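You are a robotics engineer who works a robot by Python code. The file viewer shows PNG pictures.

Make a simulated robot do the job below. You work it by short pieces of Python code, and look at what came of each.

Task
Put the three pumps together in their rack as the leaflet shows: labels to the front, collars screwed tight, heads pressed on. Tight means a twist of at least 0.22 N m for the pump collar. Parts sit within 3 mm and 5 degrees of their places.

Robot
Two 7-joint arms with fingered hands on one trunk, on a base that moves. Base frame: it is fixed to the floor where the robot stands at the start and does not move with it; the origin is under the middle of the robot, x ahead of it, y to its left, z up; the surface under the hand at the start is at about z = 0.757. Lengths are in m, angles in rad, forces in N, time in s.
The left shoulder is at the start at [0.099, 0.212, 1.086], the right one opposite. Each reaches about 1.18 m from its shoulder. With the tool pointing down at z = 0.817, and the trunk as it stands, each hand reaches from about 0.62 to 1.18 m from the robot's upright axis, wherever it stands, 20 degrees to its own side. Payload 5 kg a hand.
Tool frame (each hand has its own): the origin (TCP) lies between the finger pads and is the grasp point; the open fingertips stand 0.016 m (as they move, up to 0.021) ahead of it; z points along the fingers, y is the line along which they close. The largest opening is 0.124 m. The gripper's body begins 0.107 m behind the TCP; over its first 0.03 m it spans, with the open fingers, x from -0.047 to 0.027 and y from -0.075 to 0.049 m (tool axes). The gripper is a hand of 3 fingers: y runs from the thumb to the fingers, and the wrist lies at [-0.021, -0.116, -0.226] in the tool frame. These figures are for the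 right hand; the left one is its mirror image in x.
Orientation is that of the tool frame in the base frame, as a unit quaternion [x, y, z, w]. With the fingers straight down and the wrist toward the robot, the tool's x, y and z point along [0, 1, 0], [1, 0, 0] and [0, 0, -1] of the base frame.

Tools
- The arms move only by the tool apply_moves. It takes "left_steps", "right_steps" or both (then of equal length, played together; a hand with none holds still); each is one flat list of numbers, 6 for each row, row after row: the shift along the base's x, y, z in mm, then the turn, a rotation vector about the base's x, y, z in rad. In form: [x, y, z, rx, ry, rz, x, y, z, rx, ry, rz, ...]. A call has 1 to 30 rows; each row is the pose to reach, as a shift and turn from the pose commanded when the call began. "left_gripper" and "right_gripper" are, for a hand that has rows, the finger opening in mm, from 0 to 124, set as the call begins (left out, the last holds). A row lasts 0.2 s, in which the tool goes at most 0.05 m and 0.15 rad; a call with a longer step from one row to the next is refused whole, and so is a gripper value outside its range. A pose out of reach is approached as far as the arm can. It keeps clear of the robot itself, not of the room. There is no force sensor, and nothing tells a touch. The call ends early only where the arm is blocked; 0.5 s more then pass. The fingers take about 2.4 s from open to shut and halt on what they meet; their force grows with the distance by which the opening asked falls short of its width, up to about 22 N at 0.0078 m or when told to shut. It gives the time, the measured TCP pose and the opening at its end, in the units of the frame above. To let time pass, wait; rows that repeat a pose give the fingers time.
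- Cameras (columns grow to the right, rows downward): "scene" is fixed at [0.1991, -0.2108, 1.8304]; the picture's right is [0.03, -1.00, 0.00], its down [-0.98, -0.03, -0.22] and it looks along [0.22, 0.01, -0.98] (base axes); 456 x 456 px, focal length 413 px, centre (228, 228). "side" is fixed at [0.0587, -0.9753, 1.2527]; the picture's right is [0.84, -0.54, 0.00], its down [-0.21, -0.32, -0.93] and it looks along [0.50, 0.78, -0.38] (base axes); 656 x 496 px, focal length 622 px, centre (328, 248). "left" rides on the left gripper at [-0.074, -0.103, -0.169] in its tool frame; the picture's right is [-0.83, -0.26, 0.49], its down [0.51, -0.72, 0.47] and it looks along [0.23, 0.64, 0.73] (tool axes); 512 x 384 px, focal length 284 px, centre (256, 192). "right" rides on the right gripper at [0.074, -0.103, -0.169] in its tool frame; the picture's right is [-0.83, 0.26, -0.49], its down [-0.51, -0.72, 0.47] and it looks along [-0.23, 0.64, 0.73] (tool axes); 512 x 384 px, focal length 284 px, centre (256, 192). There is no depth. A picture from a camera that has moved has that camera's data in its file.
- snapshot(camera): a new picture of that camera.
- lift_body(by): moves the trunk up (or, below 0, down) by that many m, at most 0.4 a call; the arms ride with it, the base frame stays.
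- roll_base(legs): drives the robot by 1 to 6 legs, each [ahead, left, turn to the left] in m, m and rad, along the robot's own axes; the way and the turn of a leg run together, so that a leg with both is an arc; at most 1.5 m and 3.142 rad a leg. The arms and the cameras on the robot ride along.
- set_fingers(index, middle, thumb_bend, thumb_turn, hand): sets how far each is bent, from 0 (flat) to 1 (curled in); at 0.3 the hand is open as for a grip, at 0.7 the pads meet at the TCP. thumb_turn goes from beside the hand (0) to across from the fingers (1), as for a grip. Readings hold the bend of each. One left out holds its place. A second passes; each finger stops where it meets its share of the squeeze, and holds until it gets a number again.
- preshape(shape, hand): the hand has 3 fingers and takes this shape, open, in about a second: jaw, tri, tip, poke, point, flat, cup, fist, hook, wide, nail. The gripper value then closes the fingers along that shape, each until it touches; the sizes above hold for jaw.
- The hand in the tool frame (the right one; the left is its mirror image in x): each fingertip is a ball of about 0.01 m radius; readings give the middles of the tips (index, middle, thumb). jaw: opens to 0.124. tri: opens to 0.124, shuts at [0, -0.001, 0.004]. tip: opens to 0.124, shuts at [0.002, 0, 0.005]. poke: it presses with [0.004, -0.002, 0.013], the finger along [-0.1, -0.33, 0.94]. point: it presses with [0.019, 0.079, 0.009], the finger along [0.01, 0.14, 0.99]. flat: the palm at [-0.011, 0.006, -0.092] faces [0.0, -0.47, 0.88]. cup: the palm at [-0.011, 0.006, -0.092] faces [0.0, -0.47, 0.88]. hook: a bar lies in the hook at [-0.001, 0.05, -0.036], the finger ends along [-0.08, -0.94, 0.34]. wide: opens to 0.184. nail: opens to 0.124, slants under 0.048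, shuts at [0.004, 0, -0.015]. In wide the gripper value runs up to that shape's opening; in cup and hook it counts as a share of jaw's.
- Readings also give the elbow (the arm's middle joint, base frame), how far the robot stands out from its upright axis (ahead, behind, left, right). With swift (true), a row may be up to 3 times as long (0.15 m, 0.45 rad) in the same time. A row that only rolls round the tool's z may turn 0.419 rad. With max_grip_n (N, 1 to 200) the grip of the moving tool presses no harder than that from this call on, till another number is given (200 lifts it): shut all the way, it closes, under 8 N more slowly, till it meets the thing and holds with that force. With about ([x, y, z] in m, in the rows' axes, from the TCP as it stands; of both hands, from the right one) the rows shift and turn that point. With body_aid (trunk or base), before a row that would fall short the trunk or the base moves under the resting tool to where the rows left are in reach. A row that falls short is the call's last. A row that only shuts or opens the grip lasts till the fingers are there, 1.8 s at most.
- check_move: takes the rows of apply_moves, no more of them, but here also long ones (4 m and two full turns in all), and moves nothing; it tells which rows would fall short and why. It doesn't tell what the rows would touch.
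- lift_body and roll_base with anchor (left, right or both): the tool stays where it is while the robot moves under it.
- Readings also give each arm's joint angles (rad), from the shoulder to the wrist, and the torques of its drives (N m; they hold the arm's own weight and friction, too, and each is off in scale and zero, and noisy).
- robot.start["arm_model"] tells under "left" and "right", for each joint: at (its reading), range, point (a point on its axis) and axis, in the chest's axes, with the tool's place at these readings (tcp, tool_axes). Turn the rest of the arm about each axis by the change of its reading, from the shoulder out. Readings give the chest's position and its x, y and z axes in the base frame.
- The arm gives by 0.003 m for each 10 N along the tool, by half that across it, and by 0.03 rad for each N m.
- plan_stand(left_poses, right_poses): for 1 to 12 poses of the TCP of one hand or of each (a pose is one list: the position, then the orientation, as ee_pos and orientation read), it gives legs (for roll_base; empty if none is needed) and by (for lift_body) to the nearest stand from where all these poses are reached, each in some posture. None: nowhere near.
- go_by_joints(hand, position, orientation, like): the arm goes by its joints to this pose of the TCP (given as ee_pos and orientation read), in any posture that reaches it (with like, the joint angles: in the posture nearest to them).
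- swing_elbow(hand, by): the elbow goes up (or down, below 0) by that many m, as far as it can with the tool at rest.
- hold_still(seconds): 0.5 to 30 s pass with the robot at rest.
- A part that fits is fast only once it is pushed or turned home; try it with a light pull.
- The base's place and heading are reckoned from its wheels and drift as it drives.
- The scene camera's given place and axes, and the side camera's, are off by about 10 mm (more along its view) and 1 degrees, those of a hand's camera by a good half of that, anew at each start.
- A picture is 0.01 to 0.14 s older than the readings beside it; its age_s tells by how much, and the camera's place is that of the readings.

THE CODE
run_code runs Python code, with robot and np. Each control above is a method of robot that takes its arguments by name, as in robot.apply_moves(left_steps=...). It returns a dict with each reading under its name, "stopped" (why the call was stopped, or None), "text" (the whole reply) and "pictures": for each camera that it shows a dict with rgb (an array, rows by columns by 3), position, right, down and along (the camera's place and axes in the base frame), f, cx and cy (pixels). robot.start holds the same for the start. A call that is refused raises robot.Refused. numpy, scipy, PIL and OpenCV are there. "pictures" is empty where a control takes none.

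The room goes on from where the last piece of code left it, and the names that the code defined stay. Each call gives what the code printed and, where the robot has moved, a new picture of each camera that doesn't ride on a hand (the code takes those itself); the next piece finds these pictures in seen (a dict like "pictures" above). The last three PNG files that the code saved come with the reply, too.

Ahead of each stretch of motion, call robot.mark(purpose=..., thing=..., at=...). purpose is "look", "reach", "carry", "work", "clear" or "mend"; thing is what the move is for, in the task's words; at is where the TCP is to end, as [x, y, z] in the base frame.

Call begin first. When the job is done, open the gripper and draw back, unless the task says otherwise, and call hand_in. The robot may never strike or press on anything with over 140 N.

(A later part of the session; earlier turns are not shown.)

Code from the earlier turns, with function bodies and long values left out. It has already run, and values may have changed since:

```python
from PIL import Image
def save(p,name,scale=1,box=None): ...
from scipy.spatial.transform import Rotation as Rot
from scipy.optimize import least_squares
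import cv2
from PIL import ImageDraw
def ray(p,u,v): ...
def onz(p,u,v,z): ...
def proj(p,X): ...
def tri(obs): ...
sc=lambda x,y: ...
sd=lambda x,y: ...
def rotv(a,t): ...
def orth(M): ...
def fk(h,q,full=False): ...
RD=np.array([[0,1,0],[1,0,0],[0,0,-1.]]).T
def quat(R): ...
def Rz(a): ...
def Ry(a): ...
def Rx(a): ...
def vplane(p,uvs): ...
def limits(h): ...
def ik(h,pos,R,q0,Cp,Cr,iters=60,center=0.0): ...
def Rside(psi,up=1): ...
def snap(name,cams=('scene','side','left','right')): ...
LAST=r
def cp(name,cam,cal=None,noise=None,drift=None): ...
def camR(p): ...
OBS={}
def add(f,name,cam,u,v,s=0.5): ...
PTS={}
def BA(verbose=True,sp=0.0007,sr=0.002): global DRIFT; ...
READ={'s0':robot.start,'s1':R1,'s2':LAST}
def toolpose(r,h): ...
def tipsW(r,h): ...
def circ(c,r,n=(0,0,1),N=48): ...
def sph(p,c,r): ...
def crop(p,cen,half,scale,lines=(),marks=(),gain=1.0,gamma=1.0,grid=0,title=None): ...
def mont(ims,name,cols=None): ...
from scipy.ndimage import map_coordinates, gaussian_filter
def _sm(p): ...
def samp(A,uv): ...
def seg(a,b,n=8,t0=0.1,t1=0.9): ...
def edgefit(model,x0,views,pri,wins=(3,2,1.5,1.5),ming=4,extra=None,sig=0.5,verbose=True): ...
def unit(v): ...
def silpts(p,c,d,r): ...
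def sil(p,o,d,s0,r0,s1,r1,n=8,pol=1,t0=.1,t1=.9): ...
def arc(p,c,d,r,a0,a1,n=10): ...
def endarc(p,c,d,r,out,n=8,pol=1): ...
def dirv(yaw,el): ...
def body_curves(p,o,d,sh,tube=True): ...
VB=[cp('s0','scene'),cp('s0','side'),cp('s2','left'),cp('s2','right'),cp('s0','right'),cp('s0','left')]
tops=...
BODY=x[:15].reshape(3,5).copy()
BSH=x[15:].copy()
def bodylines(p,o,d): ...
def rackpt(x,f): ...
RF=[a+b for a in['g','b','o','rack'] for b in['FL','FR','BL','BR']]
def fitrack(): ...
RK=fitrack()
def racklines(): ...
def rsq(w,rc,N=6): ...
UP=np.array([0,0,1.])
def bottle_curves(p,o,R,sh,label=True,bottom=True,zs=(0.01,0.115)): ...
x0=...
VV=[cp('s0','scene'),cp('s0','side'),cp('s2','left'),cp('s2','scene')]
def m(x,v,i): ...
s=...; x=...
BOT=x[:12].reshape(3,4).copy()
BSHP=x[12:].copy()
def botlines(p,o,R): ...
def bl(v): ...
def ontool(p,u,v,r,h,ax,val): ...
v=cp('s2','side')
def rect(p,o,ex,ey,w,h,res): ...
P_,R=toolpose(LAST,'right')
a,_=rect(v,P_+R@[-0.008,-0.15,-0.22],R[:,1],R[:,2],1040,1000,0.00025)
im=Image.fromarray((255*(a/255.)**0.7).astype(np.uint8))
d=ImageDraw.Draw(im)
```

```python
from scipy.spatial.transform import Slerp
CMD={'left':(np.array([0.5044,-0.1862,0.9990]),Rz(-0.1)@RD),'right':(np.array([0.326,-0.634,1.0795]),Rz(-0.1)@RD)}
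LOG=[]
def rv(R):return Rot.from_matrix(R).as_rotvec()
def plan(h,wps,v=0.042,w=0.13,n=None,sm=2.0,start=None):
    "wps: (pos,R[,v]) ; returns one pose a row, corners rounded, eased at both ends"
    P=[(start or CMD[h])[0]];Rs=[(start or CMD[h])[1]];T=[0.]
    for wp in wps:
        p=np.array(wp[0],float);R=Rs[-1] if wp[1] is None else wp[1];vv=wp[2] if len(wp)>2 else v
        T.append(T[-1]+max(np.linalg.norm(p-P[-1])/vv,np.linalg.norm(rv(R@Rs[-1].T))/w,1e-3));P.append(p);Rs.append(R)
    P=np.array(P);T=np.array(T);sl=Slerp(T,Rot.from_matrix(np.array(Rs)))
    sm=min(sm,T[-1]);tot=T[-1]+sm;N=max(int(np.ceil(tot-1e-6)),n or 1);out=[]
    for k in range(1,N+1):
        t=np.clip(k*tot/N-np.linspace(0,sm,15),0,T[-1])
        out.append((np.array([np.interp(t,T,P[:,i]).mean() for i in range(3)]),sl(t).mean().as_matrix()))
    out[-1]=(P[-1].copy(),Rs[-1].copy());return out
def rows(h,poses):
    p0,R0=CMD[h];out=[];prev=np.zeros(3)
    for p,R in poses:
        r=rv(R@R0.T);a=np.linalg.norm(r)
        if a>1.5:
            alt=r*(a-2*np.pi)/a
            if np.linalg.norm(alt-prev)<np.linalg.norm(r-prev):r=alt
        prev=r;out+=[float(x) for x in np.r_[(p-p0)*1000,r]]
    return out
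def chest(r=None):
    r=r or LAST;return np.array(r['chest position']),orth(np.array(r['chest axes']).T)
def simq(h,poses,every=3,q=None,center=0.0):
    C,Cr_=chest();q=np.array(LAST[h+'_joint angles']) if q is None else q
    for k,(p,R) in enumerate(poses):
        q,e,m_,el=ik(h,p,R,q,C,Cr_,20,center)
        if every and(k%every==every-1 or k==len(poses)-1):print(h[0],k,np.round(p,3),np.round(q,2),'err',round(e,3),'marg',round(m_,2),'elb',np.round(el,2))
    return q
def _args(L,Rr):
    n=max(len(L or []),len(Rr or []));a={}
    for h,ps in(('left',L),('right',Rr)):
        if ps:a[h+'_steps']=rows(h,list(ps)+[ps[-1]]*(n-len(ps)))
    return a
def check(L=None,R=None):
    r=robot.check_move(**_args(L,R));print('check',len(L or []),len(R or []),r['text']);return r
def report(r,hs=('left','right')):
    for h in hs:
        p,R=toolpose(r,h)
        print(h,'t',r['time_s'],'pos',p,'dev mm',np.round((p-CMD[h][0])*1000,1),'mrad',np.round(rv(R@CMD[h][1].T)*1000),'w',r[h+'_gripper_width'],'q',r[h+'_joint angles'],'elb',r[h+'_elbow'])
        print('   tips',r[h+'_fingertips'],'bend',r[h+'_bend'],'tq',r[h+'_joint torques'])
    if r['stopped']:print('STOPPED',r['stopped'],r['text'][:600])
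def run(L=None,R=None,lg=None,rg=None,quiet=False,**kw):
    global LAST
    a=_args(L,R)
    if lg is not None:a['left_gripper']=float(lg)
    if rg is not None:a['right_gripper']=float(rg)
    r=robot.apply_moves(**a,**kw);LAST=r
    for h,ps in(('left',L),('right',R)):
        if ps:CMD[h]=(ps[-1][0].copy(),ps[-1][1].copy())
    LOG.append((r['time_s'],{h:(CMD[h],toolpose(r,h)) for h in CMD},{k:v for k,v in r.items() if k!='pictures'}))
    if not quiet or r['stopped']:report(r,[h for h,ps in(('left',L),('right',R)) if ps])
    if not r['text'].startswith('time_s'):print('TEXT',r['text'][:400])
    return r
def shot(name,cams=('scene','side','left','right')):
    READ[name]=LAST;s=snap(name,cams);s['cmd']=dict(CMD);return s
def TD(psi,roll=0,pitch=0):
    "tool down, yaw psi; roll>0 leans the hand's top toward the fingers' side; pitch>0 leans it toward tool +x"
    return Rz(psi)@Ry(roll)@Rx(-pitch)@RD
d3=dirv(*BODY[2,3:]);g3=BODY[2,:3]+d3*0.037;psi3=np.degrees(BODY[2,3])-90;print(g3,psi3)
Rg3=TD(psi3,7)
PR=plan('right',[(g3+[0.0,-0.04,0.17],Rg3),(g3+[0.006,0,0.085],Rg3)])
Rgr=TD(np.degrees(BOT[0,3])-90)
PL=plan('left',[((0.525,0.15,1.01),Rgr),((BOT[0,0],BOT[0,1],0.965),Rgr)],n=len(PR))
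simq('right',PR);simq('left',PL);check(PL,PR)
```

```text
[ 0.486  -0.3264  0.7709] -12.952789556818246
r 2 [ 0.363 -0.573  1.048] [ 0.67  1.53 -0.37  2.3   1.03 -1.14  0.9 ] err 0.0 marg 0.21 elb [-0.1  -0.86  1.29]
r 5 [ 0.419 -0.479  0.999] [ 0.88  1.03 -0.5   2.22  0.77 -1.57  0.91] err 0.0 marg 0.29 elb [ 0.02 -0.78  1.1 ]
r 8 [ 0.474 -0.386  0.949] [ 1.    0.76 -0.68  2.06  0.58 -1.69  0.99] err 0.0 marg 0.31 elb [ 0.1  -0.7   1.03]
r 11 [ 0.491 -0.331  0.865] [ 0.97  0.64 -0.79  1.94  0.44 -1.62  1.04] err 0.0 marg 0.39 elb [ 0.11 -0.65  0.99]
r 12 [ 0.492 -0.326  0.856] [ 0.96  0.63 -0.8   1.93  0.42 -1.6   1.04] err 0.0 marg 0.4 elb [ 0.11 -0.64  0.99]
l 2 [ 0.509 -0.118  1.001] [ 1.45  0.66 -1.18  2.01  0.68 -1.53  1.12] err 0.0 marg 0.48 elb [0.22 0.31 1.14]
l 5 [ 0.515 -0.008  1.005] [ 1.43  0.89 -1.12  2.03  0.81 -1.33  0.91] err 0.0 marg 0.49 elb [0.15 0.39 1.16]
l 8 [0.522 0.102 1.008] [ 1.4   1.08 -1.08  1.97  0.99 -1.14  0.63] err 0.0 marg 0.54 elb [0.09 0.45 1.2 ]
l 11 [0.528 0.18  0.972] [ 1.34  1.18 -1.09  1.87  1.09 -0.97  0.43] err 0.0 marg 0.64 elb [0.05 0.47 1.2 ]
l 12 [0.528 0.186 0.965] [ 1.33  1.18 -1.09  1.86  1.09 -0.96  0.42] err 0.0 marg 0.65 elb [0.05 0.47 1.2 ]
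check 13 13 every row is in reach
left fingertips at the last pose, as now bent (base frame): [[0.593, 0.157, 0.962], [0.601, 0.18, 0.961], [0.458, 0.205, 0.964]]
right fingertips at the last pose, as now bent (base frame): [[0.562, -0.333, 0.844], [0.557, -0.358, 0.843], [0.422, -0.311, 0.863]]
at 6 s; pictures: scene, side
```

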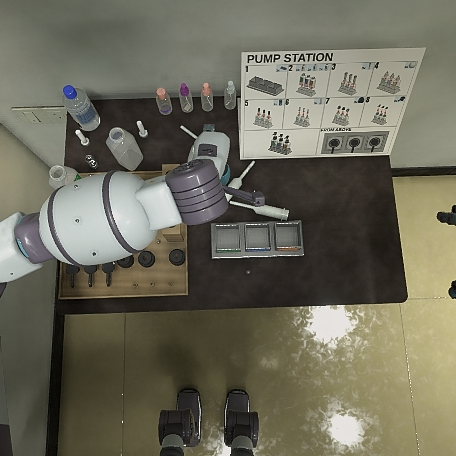

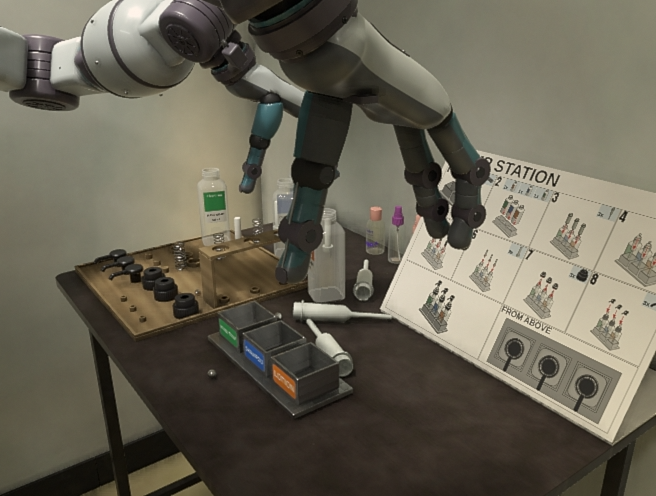

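```python
robot.mark(purpose='reach',thing='green bottle (left hand), pump body behind the rack (right hand)',at=[0.528,0.186,0.872])
r=run(PL,PR,lg=84,rg=40)
s=shot('a1')
save(s['left'],'left.png',2);save(s['right'],'right.png',2);save(s['side'],'a.png',2)
```

```text
left t 8.6 pos [0.5157 0.0381 1.009 ] dev mm [ -12.7 -147.7   44. ] mrad [ 1. -2. 96.] w 0.0843 q [1.403, 0.974, -1.093, 2.018, 0.873, -1.258, 0.806] elb [0.1246, 0.4195, 1.1747]
   tips [[-0.0082, 0.0517, 0.0044], [0.0145, 0.0512, 0.0047], [0.0002, -0.0537, 0.0041]] bend [0.43, 0.43, 0.43, 0.99] tq [35.1, 11.75, 18.36, 7.23, -1.31, 0.67, -0.13]
right t 8.6 pos [ 0.4416 -0.4382  0.9788] dev mm [ -50.4 -111.8  122.9] mrad [  4. -29.  58.] w 0.0364 q [0.99, 0.939, -0.653, 2.155, 0.714, -1.607, 0.986] elb [0.0623, -0.756, 1.0834]
   tips [[0.0078, 0.0233, 0.004], [-0.0146, 0.0271, 0.0033], [0.0003, -0.0226, 0.0017]] bend [0.62, 0.59, 0.59, 1.0] tq [29.4, 16.81, 16.25, 7.76, -0.76, 0.9, 0.41]
STOPPED stopped in row 9 (left hand): the arm was blocked; the commanded pose is now the measured one time_s: 8.6
left_ee_pos: [0.5157, 0.0381, 1.009]
left_orientation: [0.771, 0.637, 0.001, 0.0]
left_gripper_width: 0.0843
left_shape: jaw
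left_bend: [0.43, 0.43, 0.43, 0.99]
left_fingertips: [[-0.0082, 0.0517, 0.0044], [0.0145, 0.0512, 0.0047], [0.0002, -0.0537, 0.0041]]
left_joint angles: [1.403, 0.974, -1.093, 2.018, 0.873, -1.258, 0.806]
left_joint torques: [35.1, 11.75, 18.36, 7.23, -1.31, 0.67, -0.13]
left_elbow: [0.1246, 0.4195, 1.1747]
right_ee_pos: [0.4416, -0.4382, 0.9788]
right_orientation: [0.763, 0.645, -0.027, -0.039]
right_gripper_width: 0.0364
right_shape: jaw
right_bend: [0.62,
at 9 s; pictures: scene, side, left.png, right.png, a.png
```

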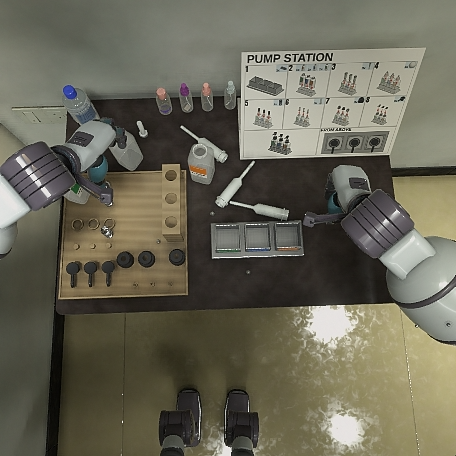

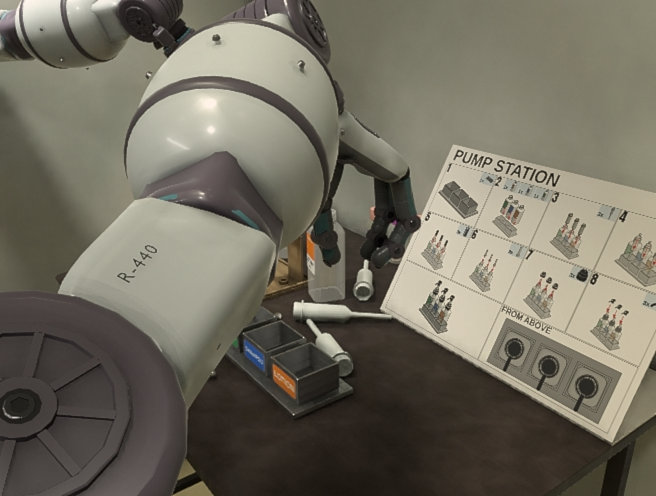

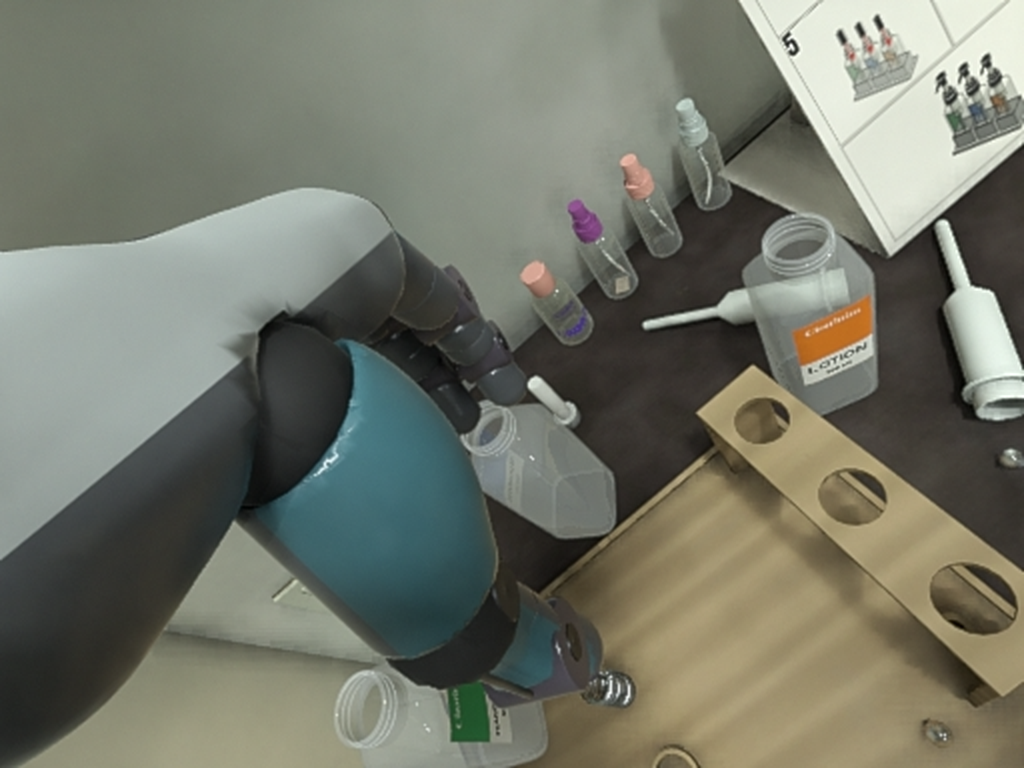

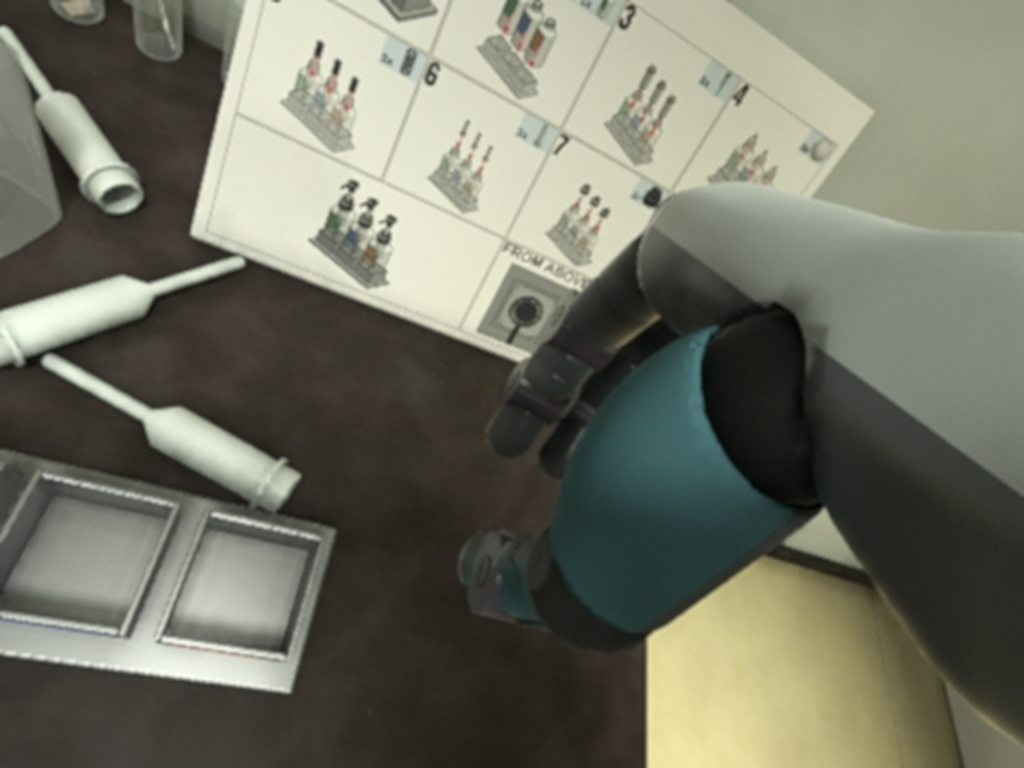

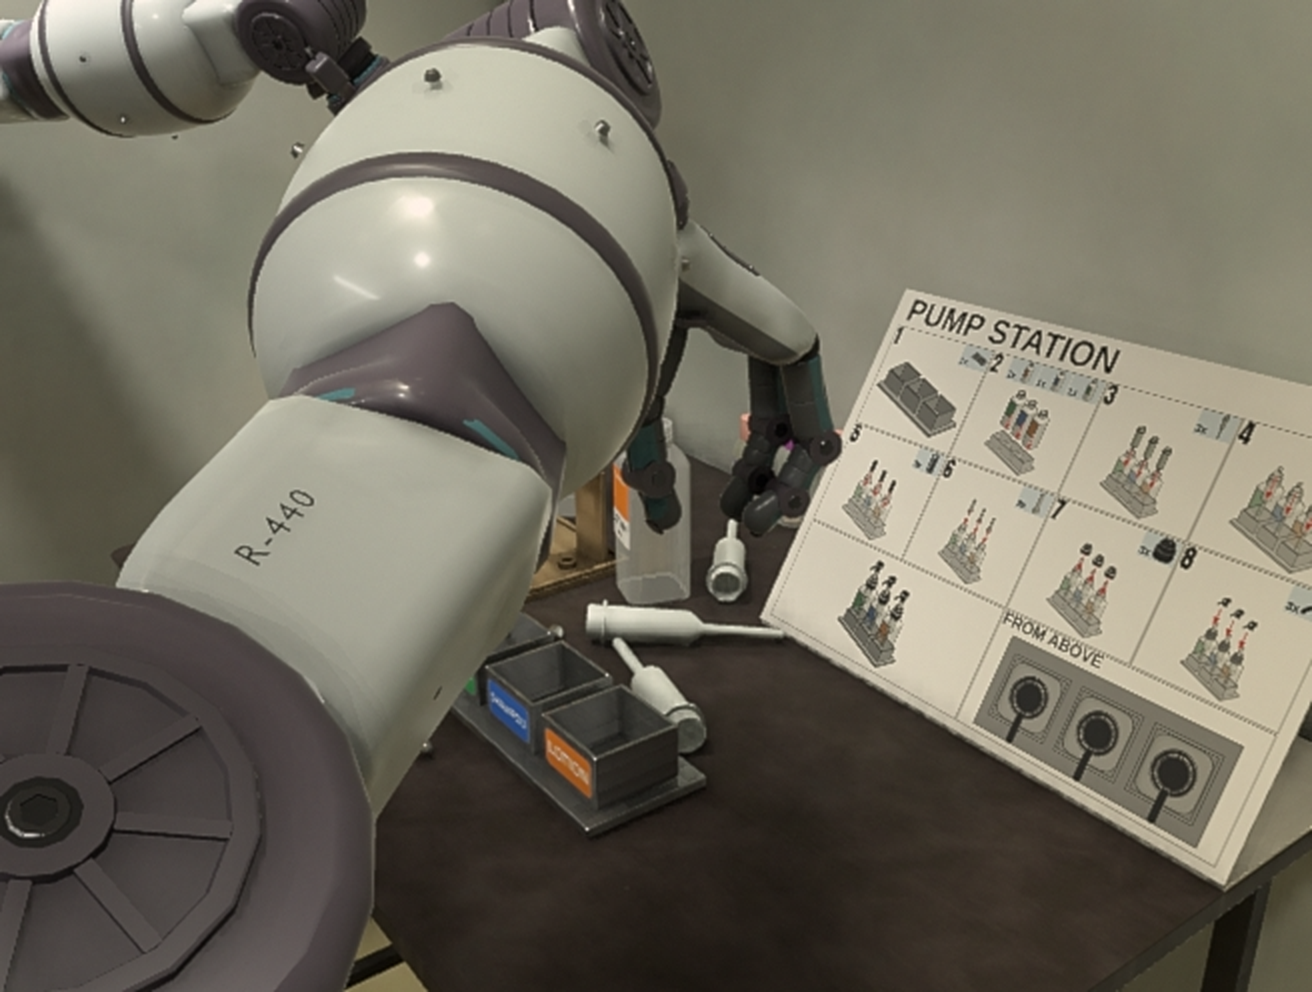

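```python
for h in CMD:CMD[h]=toolpose(LAST,h)
print(LAST['text'][600:])
v=cp('a1','scene')
mont([crop(v,(60,330),(60,125),5,gamma=0.7,grid=10),crop(cp('s2','scene'),(60,330),(60,125),5,gamma=0.7,grid=10)],'a.png')
C,Cr_=chest();p,R,P,A=fk('right',LAST['right_joint angles'],True);P=C+P@Cr_.T;A=A@Cr_.T
for t in np.arange(-0.1,0.11,0.02):print(round(t,2),proj(cp('a1','side'),P[3]+t*A[3]),np.linalg.norm(P[3]+t*A[3]-cp('a1','side')['position']))
p,R,P,A=fk('left',LAST['left_joint angles'],True);print(C+P@Cr_.T,A@Cr_.T)
```

```text
0.59, 0.59, 1.0]
right_fingertips: [[0.0078, 0.0233, 0.004], [-0.0146, 0.0271, 0.0033], [0.0003, -0.0226, 0.0017]]
right_joint angles: [0.99, 0.939, -0.653, 2.155, 0.714, -1.607, 0.986]
right_joint torques: [29.4, 16.81, 16.25, 7.76, -0.76, 0.9, 0.41]
right_elbow: [0.0623, -0.756, 1.0834]
left joints allow a turn about the tool's z of: [3.665, -2.094]
right joints allow a turn about the tool's z of: [1.745, -4.014]
trunk travel left (down, up): [-0.494, 0.069]
robot x, y, heading: [-0.1878, -0.172, -0.001]
stands out: [0.797, 0.26, 0.679, 0.681]
chest position: [-0.1609, -0.1732, 1.3136]
chest axes: [[0.9384, -0.0005, -0.3456], [0.0009, 1.0, 0.0011], [0.3456, -0.0013, 0.9384]]
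stopped in row 9 (left hand): the arm was blocked; the commanded pose is now the measured one
a.png [((0, 205, 5), (0, 0)), ((0, 205, 5), (600, 0))]
-0.1 [  5.3232 566.0435] 0.37180610901193867
-0.08 [  5.4943 550.4518] 0.35297126056199357
-0.06 [  5.6814 533.4039] 0.33427180387649785
-0.04 [  5.8868 514.6857] 0.31573179591383077
-0.02 [  6.1134 494.0391] 0.2973810603167222
0.0 [  6.3646 471.15  ] 0.279256912392913
0.02 [  6.6446 445.632 ] 0.2614064865364825
0.04 [  6.9588 417.0046] 0.24388989172877437
0.06 [  7.3137 384.6626] 0.22678449543916876
0.08 [  7.7179 347.8328] 0.2101907121062285
0.1 [  8.1824 305.5116] 0.1942397063935398
[[-0.142  -0.0453  1.3068]
 [-0.1419  0.0385  1.3069]
 [-0.0719  0.1571  1.2669]
 [ 0.1227  0.4161  1.1748]
 [ 0.2324  0.3209  1.1875]
 [ 0.4034  0.0782  1.2326]
 [ 0.4358  0.072   1.1887]] [[-0.0009 -1.     -0.0011]
 [ 0.4974 -0.0014  0.8675]
 [-0.4883 -0.827   0.2787]
 [-0.112  -0.2574 -0.9598]
 [-0.5692  0.8083 -0.1504]
 [-0.6962 -0.5711 -0.435 ]
 [-0.5915  0.1128  0.7984]]
at 9 s; pictures: a.png
```

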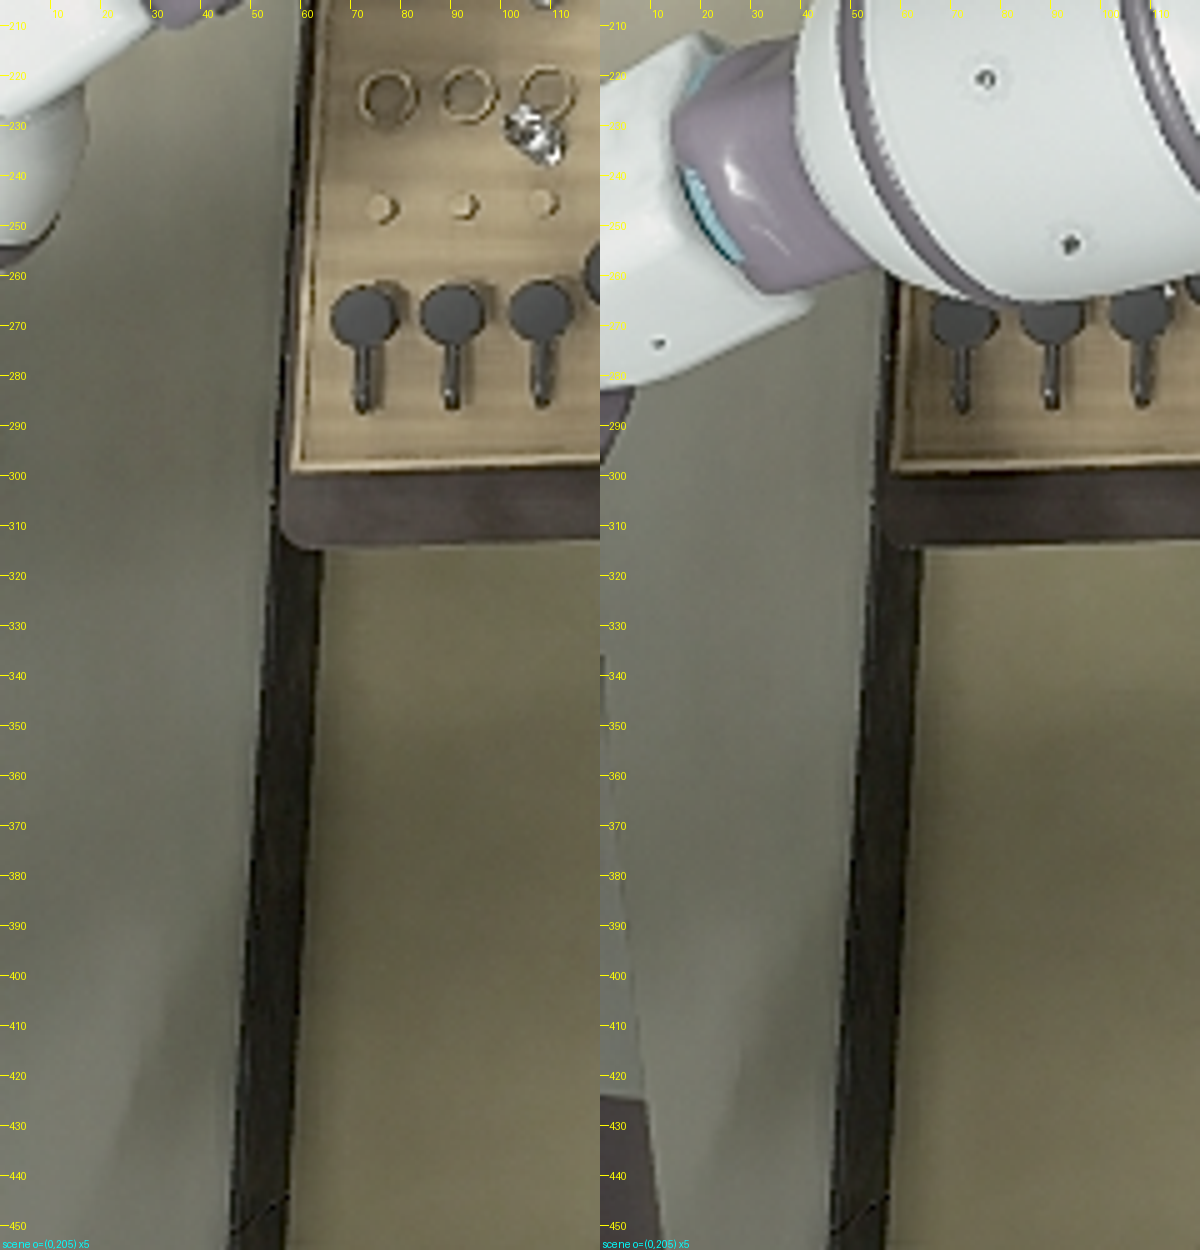

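```python
print([onz(v,u,w,0.0) for u,w in[(64.3,320),(57.3,450)]],[onz(v,u,w,0.1) for u,w in[(53.8,320),(46,450)]])
def simseq(h,wps,shift,q=None):
    C,Cr_=chest();C=C+shift;q=np.array(LAST[h+'_joint angles']) if q is None else q
    q,*_=ik(h,*CMD[h],q,C,Cr_,30);cur=CMD[h]
    for wp in wps:
        ps=plan(h,[wp],start=cur,sm=0.01);cur=ps[-1];ey=-9;mm=9;em=0
        for p,R in ps:
            q,e,m_,el=ik(h,p,R,q,C,Cr_,12);ey=max(ey,el[1]);mm=min(mm,m_);em=max(em,e)
        print(h[0],np.round(wp[0],2),np.round(q,2),'err',round(em,3),'marg',round(mm,2),'elb',np.round(el,2),'max y',round(ey,2))
seq=[((0.528,0.186,0.87),TD(-16)),((0.406,-0.216,1.0),TD(-87)),((0.632,0.057,0.865),TD(-123)),((0.41,-0.294,0.98),TD(3)),((0.593,-0.146,0.865),TD(-15)),((0.414,-0.372,0.98),TD(3)),
((0.54,-0.22,0.77),TD(-126)),((0.406,-0.216,0.97),Rside(-90,-1)),((0.66,-0.165,0.77),TD(-38)),((0.41,-0.294,0.97),Rside(-60,-1)),((0.397,-0.033,0.775),TD(-40)),((0.41,-0.294,0.96),TD(-40)),((0.68,0.19,0.82),TD(-40)),((0.41,-0.372,1.0),TD(-40)),((0.348,0.047,0.785),TD(0)),((0.414,-0.372,0.94),TD(20)),((0.414,-0.372,0.94),TD(-150)),((0.32,0.176,0.785),TD(-35))]
for sh in [(0,0,0),(0.04,-0.10,0)]:
    print(sh);simseq('left',seq,np.array(sh))
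```

```text
[array([0.191 , 0.4831, 0.    ]), array([-0.3236,  0.4574,  0.    ])] [array([0.1904, 0.4881, 0.1   ]), array([-0.2962,  0.4641,  0.1   ])]
(0, 0, 0)
l [0.53 0.19 0.87] [ 1.23  1.14 -1.14  1.78  0.99 -0.82  0.45] err 0.0 marg 0.53 elb [0.05 0.46 1.17] max y 0.46
l [ 0.41 -0.22  1.  ] [ 1.51  0.64 -1.24  1.92  1.49 -1.14 -0.34] err 0.0 marg 0.54 elb [0.23 0.3  1.16] max y 0.46
l [0.63 0.06 0.86] [ 1.56  0.44 -1.23  0.71  1.83 -1.66 -1.92] err 0.0 marg 0.34 elb [0.28 0.21 1.16] max y 0.31
l [ 0.41 -0.29  0.98] [ 1.44  0.31 -1.32  2.03  0.52 -1.84  1.47] err 0.0 marg 0.17 elb [0.28 0.15 1.1 ] max y 0.34
l [ 0.59 -0.15  0.86] [ 1.42  0.57 -1.33  1.65  0.66 -1.11  0.89] err 0.0 marg 0.27 elb [0.23 0.27 1.11] max y 0.27
l [ 0.41 -0.37  0.98] [ 1.46  0.15 -1.34  1.89  0.5  -1.85  1.49] err 0.0 marg 0.15 elb [0.29 0.07 1.1 ] max y 0.25
l [ 0.54 -0.22  0.77] [ 1.48  0.25 -1.44  0.97  1.87 -1.32 -1.63] err 0.0 marg 0.27 elb [0.29 0.12 1.11] max y 0.22
l [ 0.41 -0.22  0.97] [ 0.71  0.76 -0.91  1.99  2.8   0.01 -0.48] err 0.0 marg 0.07 elb [0.01 0.35 0.97] max y 0.35
l [ 0.66 -0.16  0.77] [ 2.05  0.12 -2.56  1.23  2.76 -0.01 -0.46] err 0.089 marg 0.0 elb [0.34 0.08 1.34] max y 0.37
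l [ 0.41 -0.29  0.97] [ 1.25  0.59 -1.73  2.08  2.32  1.2   0.17] err 0.038 marg 0.0 elb [0.18 0.28 1.04] max y 0.32
l [ 0.4  -0.03  0.78] [ 2.21  0.57 -2.56  2.04  2.86  0.46 -1.07] err 0.16 marg 0.0 elb [0.26 0.28 1.39] max y 0.39
l [ 0.41 -0.29  0.96] [ 2.71 -0.26 -2.56  2.06  2.86  0.37 -0.04] err 0.211 marg 0.0 elb [ 0.2  -0.1   1.61] max y 0.24
l [0.68 0.19 0.82] [ 1.94  0.71 -2.3   1.07  2.65 -0.46 -1.01] err 0.197 marg 0.0 elb [0.24 0.33 1.29] max y 0.33
l [ 0.41 -0.37  1.  ] [ 2.8  -0.4  -2.56  1.95  2.86  0.25  0.16] err 0.188 marg 0.0 elb [ 0.16 -0.17  1.62] max y 0.33
l [0.35 0.05 0.78] [ 2.13  0.79 -2.56  2.29  2.86  1.04 -0.98] err 0.362 marg 0.0 elb [0.21 0.36 1.35] max y 0.36
l [ 0.41 -0.37  0.94] [ 0.85 -0.21 -0.83  1.79  2.74  2.   -2.16] err 0.329 marg 0.0 elb [ 0.1  -0.09  0.91] max y 0.33
l [ 0.41 -0.37  0.94] [ 2.14 -0.03 -2.25  1.3   2.77 -1.09 -1.89] err 0.684 marg 0.0 elb [ 0.33 -0.    1.39] max y 0.32
l [0.32 0.18 0.78] [ 2.36  1.41 -2.56  2.28  2.86  0.52 -2.21] err 0.721 marg 0.0 elb [-0.04  0.51  1.32] max y 0.52
(0.04, -0.1, 0)
l [0.53 0.19 0.87] [ 1.18  1.31 -1.13  1.77  1.17 -0.69  0.26] err 0.0 marg 0.49 elb [0.02 0.39 1.21] max y 0.39
l [ 0.41 -0.22  1.  ] [ 1.44  0.86 -1.17  2.07  1.57 -1.14 -0.43] err 0.0 marg 0.44 elb [0.2  0.28 1.16] max y 0.39
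l [0.63 0.06 0.86] [ 1.51  0.62 -1.2   0.85  1.84 -1.7  -1.96] err 0.0 marg 0.31 elb [0.28 0.19 1.16] max y 0.29
l [ 0.41 -0.29  0.98] [ 1.36  0.52 -1.25  2.25  0.52 -1.86  1.44] err 0.0 marg 0.15 elb [0.27 0.15 1.09] max y 0.31
l [ 0.59 -0.15  0.86] [ 1.33  0.78 -1.26  1.8   0.69 -1.08  0.82] err 0.0 marg 0.27 elb [0.21 0.25 1.11] max y 0.25
l [ 0.41 -0.37  0.98] [ 1.38  0.34 -1.28  2.14  0.48 -1.91  1.47] err 0.0 marg 0.1 elb [0.3  0.07 1.08] max y 0.24
l [ 0.54 -0.22  0.77] [ 1.45  0.48 -1.45  1.22  1.88 -1.31 -1.61] err 0.0 marg 0.22 elb [0.29 0.13 1.11] max y 0.21
l [ 0.41 -0.22  0.97] [ 0.49  0.92 -0.69  2.06  2.86 -0.15 -0.53] err 0.0 marg 0.0 elb [-0.03  0.31  1.01] max y 0.31
l [ 0.66 -0.16  0.77] [ 2.1   0.31 -2.56  1.41  2.42  0.05 -0.26] err 0.101 marg 0.0 elb [0.36 0.07 1.36] max y 0.33
l [ 0.41 -0.29  0.97] [ 1.34  0.8  -1.9   2.22  2.22  1.22  0.31] err 0.051 marg 0.0 elb [0.19 0.26 1.1 ] max y 0.29
l [ 0.4  -0.03  0.78] [ 2.24  0.88 -2.56  2.11  2.86  0.37 -1.35] err 0.186 marg 0.0 elb [0.21 0.29 1.38] max y 0.35
l [ 0.41 -0.29  0.96] [ 2.71 -0.01 -2.56  2.27  2.86  0.48 -0.32] err 0.233 marg 0.0 elb [ 0.26 -0.09  1.63] max y 0.27
l [0.68 0.19 0.82] [ 1.9   0.87 -2.22  1.07  2.63 -0.54 -1.13] err 0.243 marg 0.0 elb [0.23 0.29 1.28] max y 0.29
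l [ 0.41 -0.37  1.  ] [ 2.83 -0.23 -2.56  2.19  2.86  0.39 -0.02] err 0.247 marg 0.0 elb [ 0.21 -0.19  1.65] max y 0.29
l [0.35 0.05 0.78] [ 2.13  1.16 -2.56  2.3   2.86  0.91 -1.27] err 0.324 marg 0.0 elb [0.11 0.37 1.32] max y 0.37
l [ 0.41 -0.37  0.94] [ 0.71 -0.1  -0.75  2.06  2.69  2.01 -2.3 ] err 0.32 marg 0.0 elb [ 0.09 -0.13  0.87] max y 0.34
l [ 0.41 -0.37  0.94] [ 2.23  0.15 -2.32  1.58  2.75 -0.98 -1.92] err 0.714 marg 0.0 elb [ 0.36 -0.02  1.43] max y 0.32
l [0.32 0.18 0.78] [ 2.2   1.57 -2.56  2.01  1.31 -0.29 -0.13] err 0.024 marg 0.0 elb [-0.07  0.42  1.28] max y 0.42
at 9 s; pictures: none, as the robot has not moved
```

```python
robot.mark(purpose='mend',thing='stand farther from the left wall',at=[0.516,0.038,1.009])
r=robot.roll_base(legs=[[0.04,-0.13,0.0]],anchor='both');LAST=r
print(r['text'])
report(r)
s=shot('a2')
save(s['left'],'left.png',2);save(s['right'],'right.png',2)
```

```text
time_s: 12.3
left_ee_pos: [0.5181, 0.0368, 1.0062]
left_orientation: [0.771, 0.637, 0.0, 0.0]
left_gripper_width: 0.0843
left_shape: jaw
left_bend: [0.43, 0.43, 0.43, 0.99]
left_fingertips: [[-0.0082, 0.0517, 0.0044], [0.0145, 0.0512, 0.0047], [0.0002, -0.0537, 0.0041]]
left_joint angles: [1.346, 1.257, -1.056, 2.054, 1.025, -1.072, 0.649]
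left_joint torques: [28.54, 16.88, 17.69, 7.7, -0.96, 0.67, -0.08]
left_elbow: [0.0615, 0.3533, 1.2205]
right_ee_pos: [0.4443, -0.4385, 0.9783]
right_orientation: [0.763, 0.644, -0.028, -0.04]
right_gripper_width: 0.0379
right_shape: jaw
right_bend: [0.57, 0.57, 0.58, 1.0]
right_fingertips: [[0.0081, 0.0288, 0.0053], [-0.015, 0.0293, 0.0055], [0.0003, -0.0318, 0.0043]]
right_joint angles: [1.065, 0.712, -0.794, 2.257, 0.574, -1.843, 1.15]
right_joint torques: [30.91, 8.18, 14.4, 9.41, -0.95, 0.51, 0.41]
right_elbow: [0.1662, -0.8032, 1.0362]
trunk travel left (down, up): [-0.493, 0.07]
robot x, y, heading: [-0.149, -0.301, -0.001]
stands out: [0.76, 0.26, 0.745, 0.598]
chest position: [-0.1167, -0.3012, 1.3114]
chest axes: [[0.9363, -0.0022, -0.3512], [0.0024, 1.0, 0.0001], [0.3512, -0.001, 0.9363]]
left t 12.3 pos [0.5181 0.0368 1.0062] dev mm [ 2.4 -1.3 -2.8] mrad [-1.  2. -0.] w 0.0843 q [1.346, 1.257, -1.056, 2.054, 1.025, -1.072, 0.649] elb [0.0615, 0.3533, 1.2205]
   tips [[-0.0082, 0.0517, 0.0044], [0.0145, 0.0512, 0.0047], [0.0002, -0.0537, 0.0041]] bend [0.43, 0.43, 0.43, 0.99] tq [28.54, 16.88, 17.69, 7.7, -0.96, 0.67, -0.08]
right t 12.3 pos [ 0.4443 -0.4385  0.9783] dev mm [ 2.7 -0.3 -0.5] mrad [ 0.  3. -2.] w 0.0379 q [1.065, 0.712, -0.794, 2.257, 0.574, -1.843, 1.15] elb [0.1662, -0.8032, 1.0362]
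   tips [[0.0081, 0.0288, 0.0053], [-0.015, 0.0293, 0.0055], [0.0003, -0.0318, 0.0043]] bend [0.57, 0.57, 0.58, 1.0] tq [30.91, 8.18, 14.4, 9.41, -0.95, 0.51, 0.41]
at 12 s; pictures: scene, side, left.png, right.png
```

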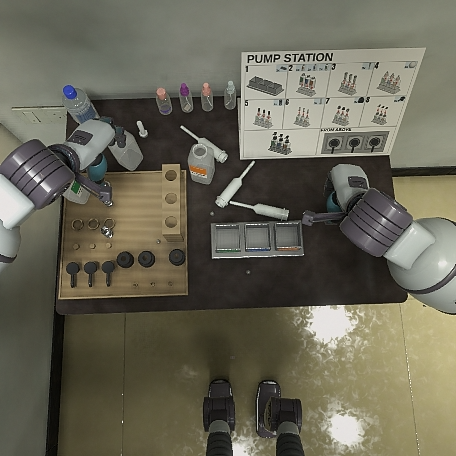

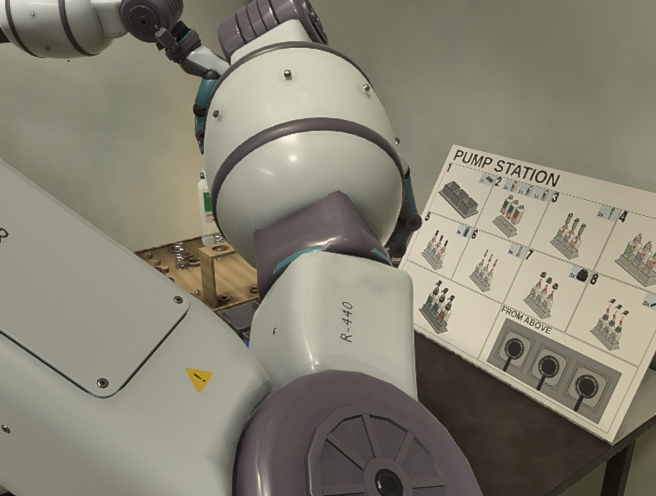

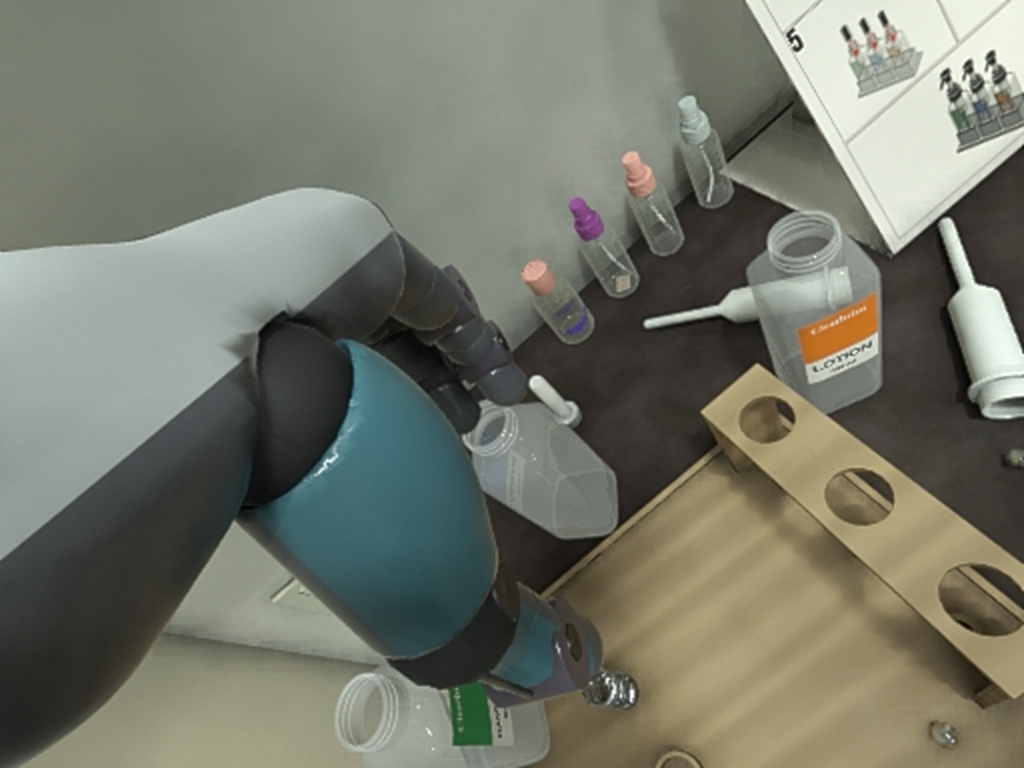

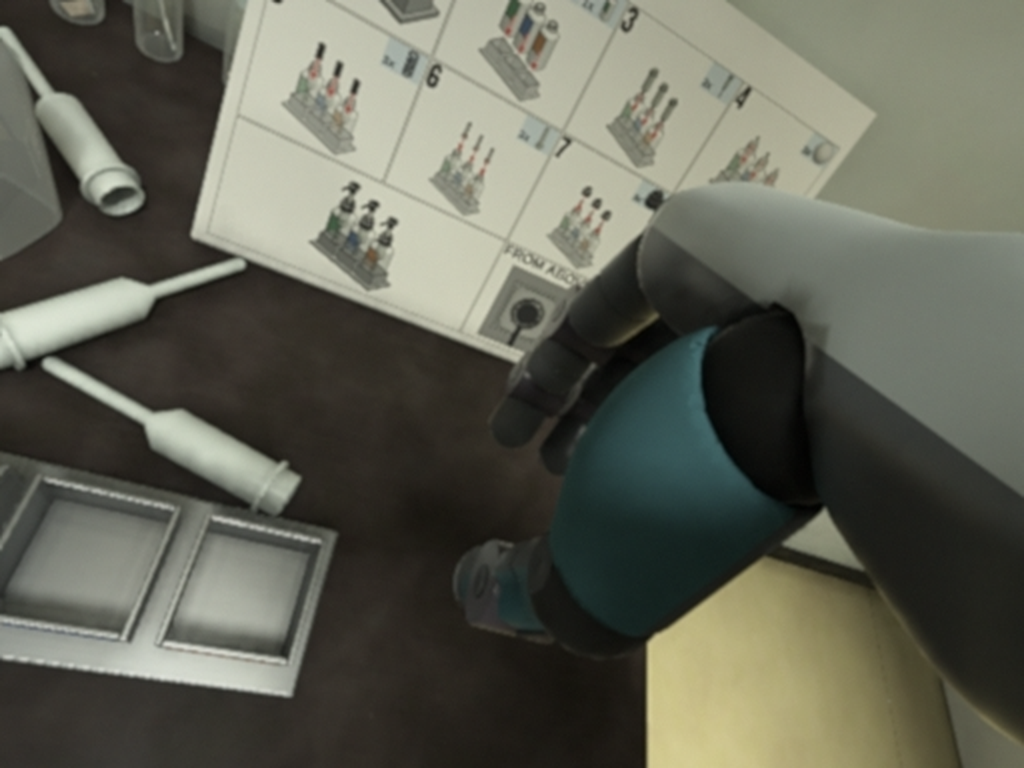

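```python
for h in CMD:CMD[h]=toolpose(LAST,h)
def hp(a,s1=1.5,s2=8):
    g=np.log(a.astype(np.float32).mean(-1)+5);return gaussian_filter(g,s1)-gaussian_filter(g,s2)
ims=[]
for k in [('a2','right'),('s2','left'),('s0','side'),('a2','scene')]:
    a,uv=rect(cp(*k),np.array([0.75,-0.1,0.757]),np.array([0,-1.,0]),np.array([-1.,0,0]),550,450,0.001)
    ims.append(Image.fromarray(np.clip(128+2500*hp(a),0,255).astype(np.uint8)).convert('RGB'))
mont(ims,'a.png',2)
L0=PTS['lTL'];lex=unit(PTS['lTR']-L0+PTS['lBR']-PTS['lBL']);ley=PTS['lBL']-L0+PTS['lBR']-PTS['lTR'];ley=unit(ley-lex*(ley@lex))
ims=[]
for k in [('a2','right'),('s2','left'),('a1','side'),('a2','scene'),('a2','left'),('s2','right')]:
    a,uv=rect(cp(*k),L0-0.01*lex-0.01*ley,lex,ley,440,320,0.001);ims.append(Image.fromarray(a))
mont(ims,'b.png',3)
```

```text
a.png [(None, (0, 0)), (None, (550, 0)), (None, (0, 450)), (None, (550, 450))]
b.png [(None, (0, 0)), (None, (440, 0)), (None, (880, 0)), (None, (0, 320)), (None, (440, 320)), (None, (880, 320))]
at 12 s; pictures: a.png, b.png
```

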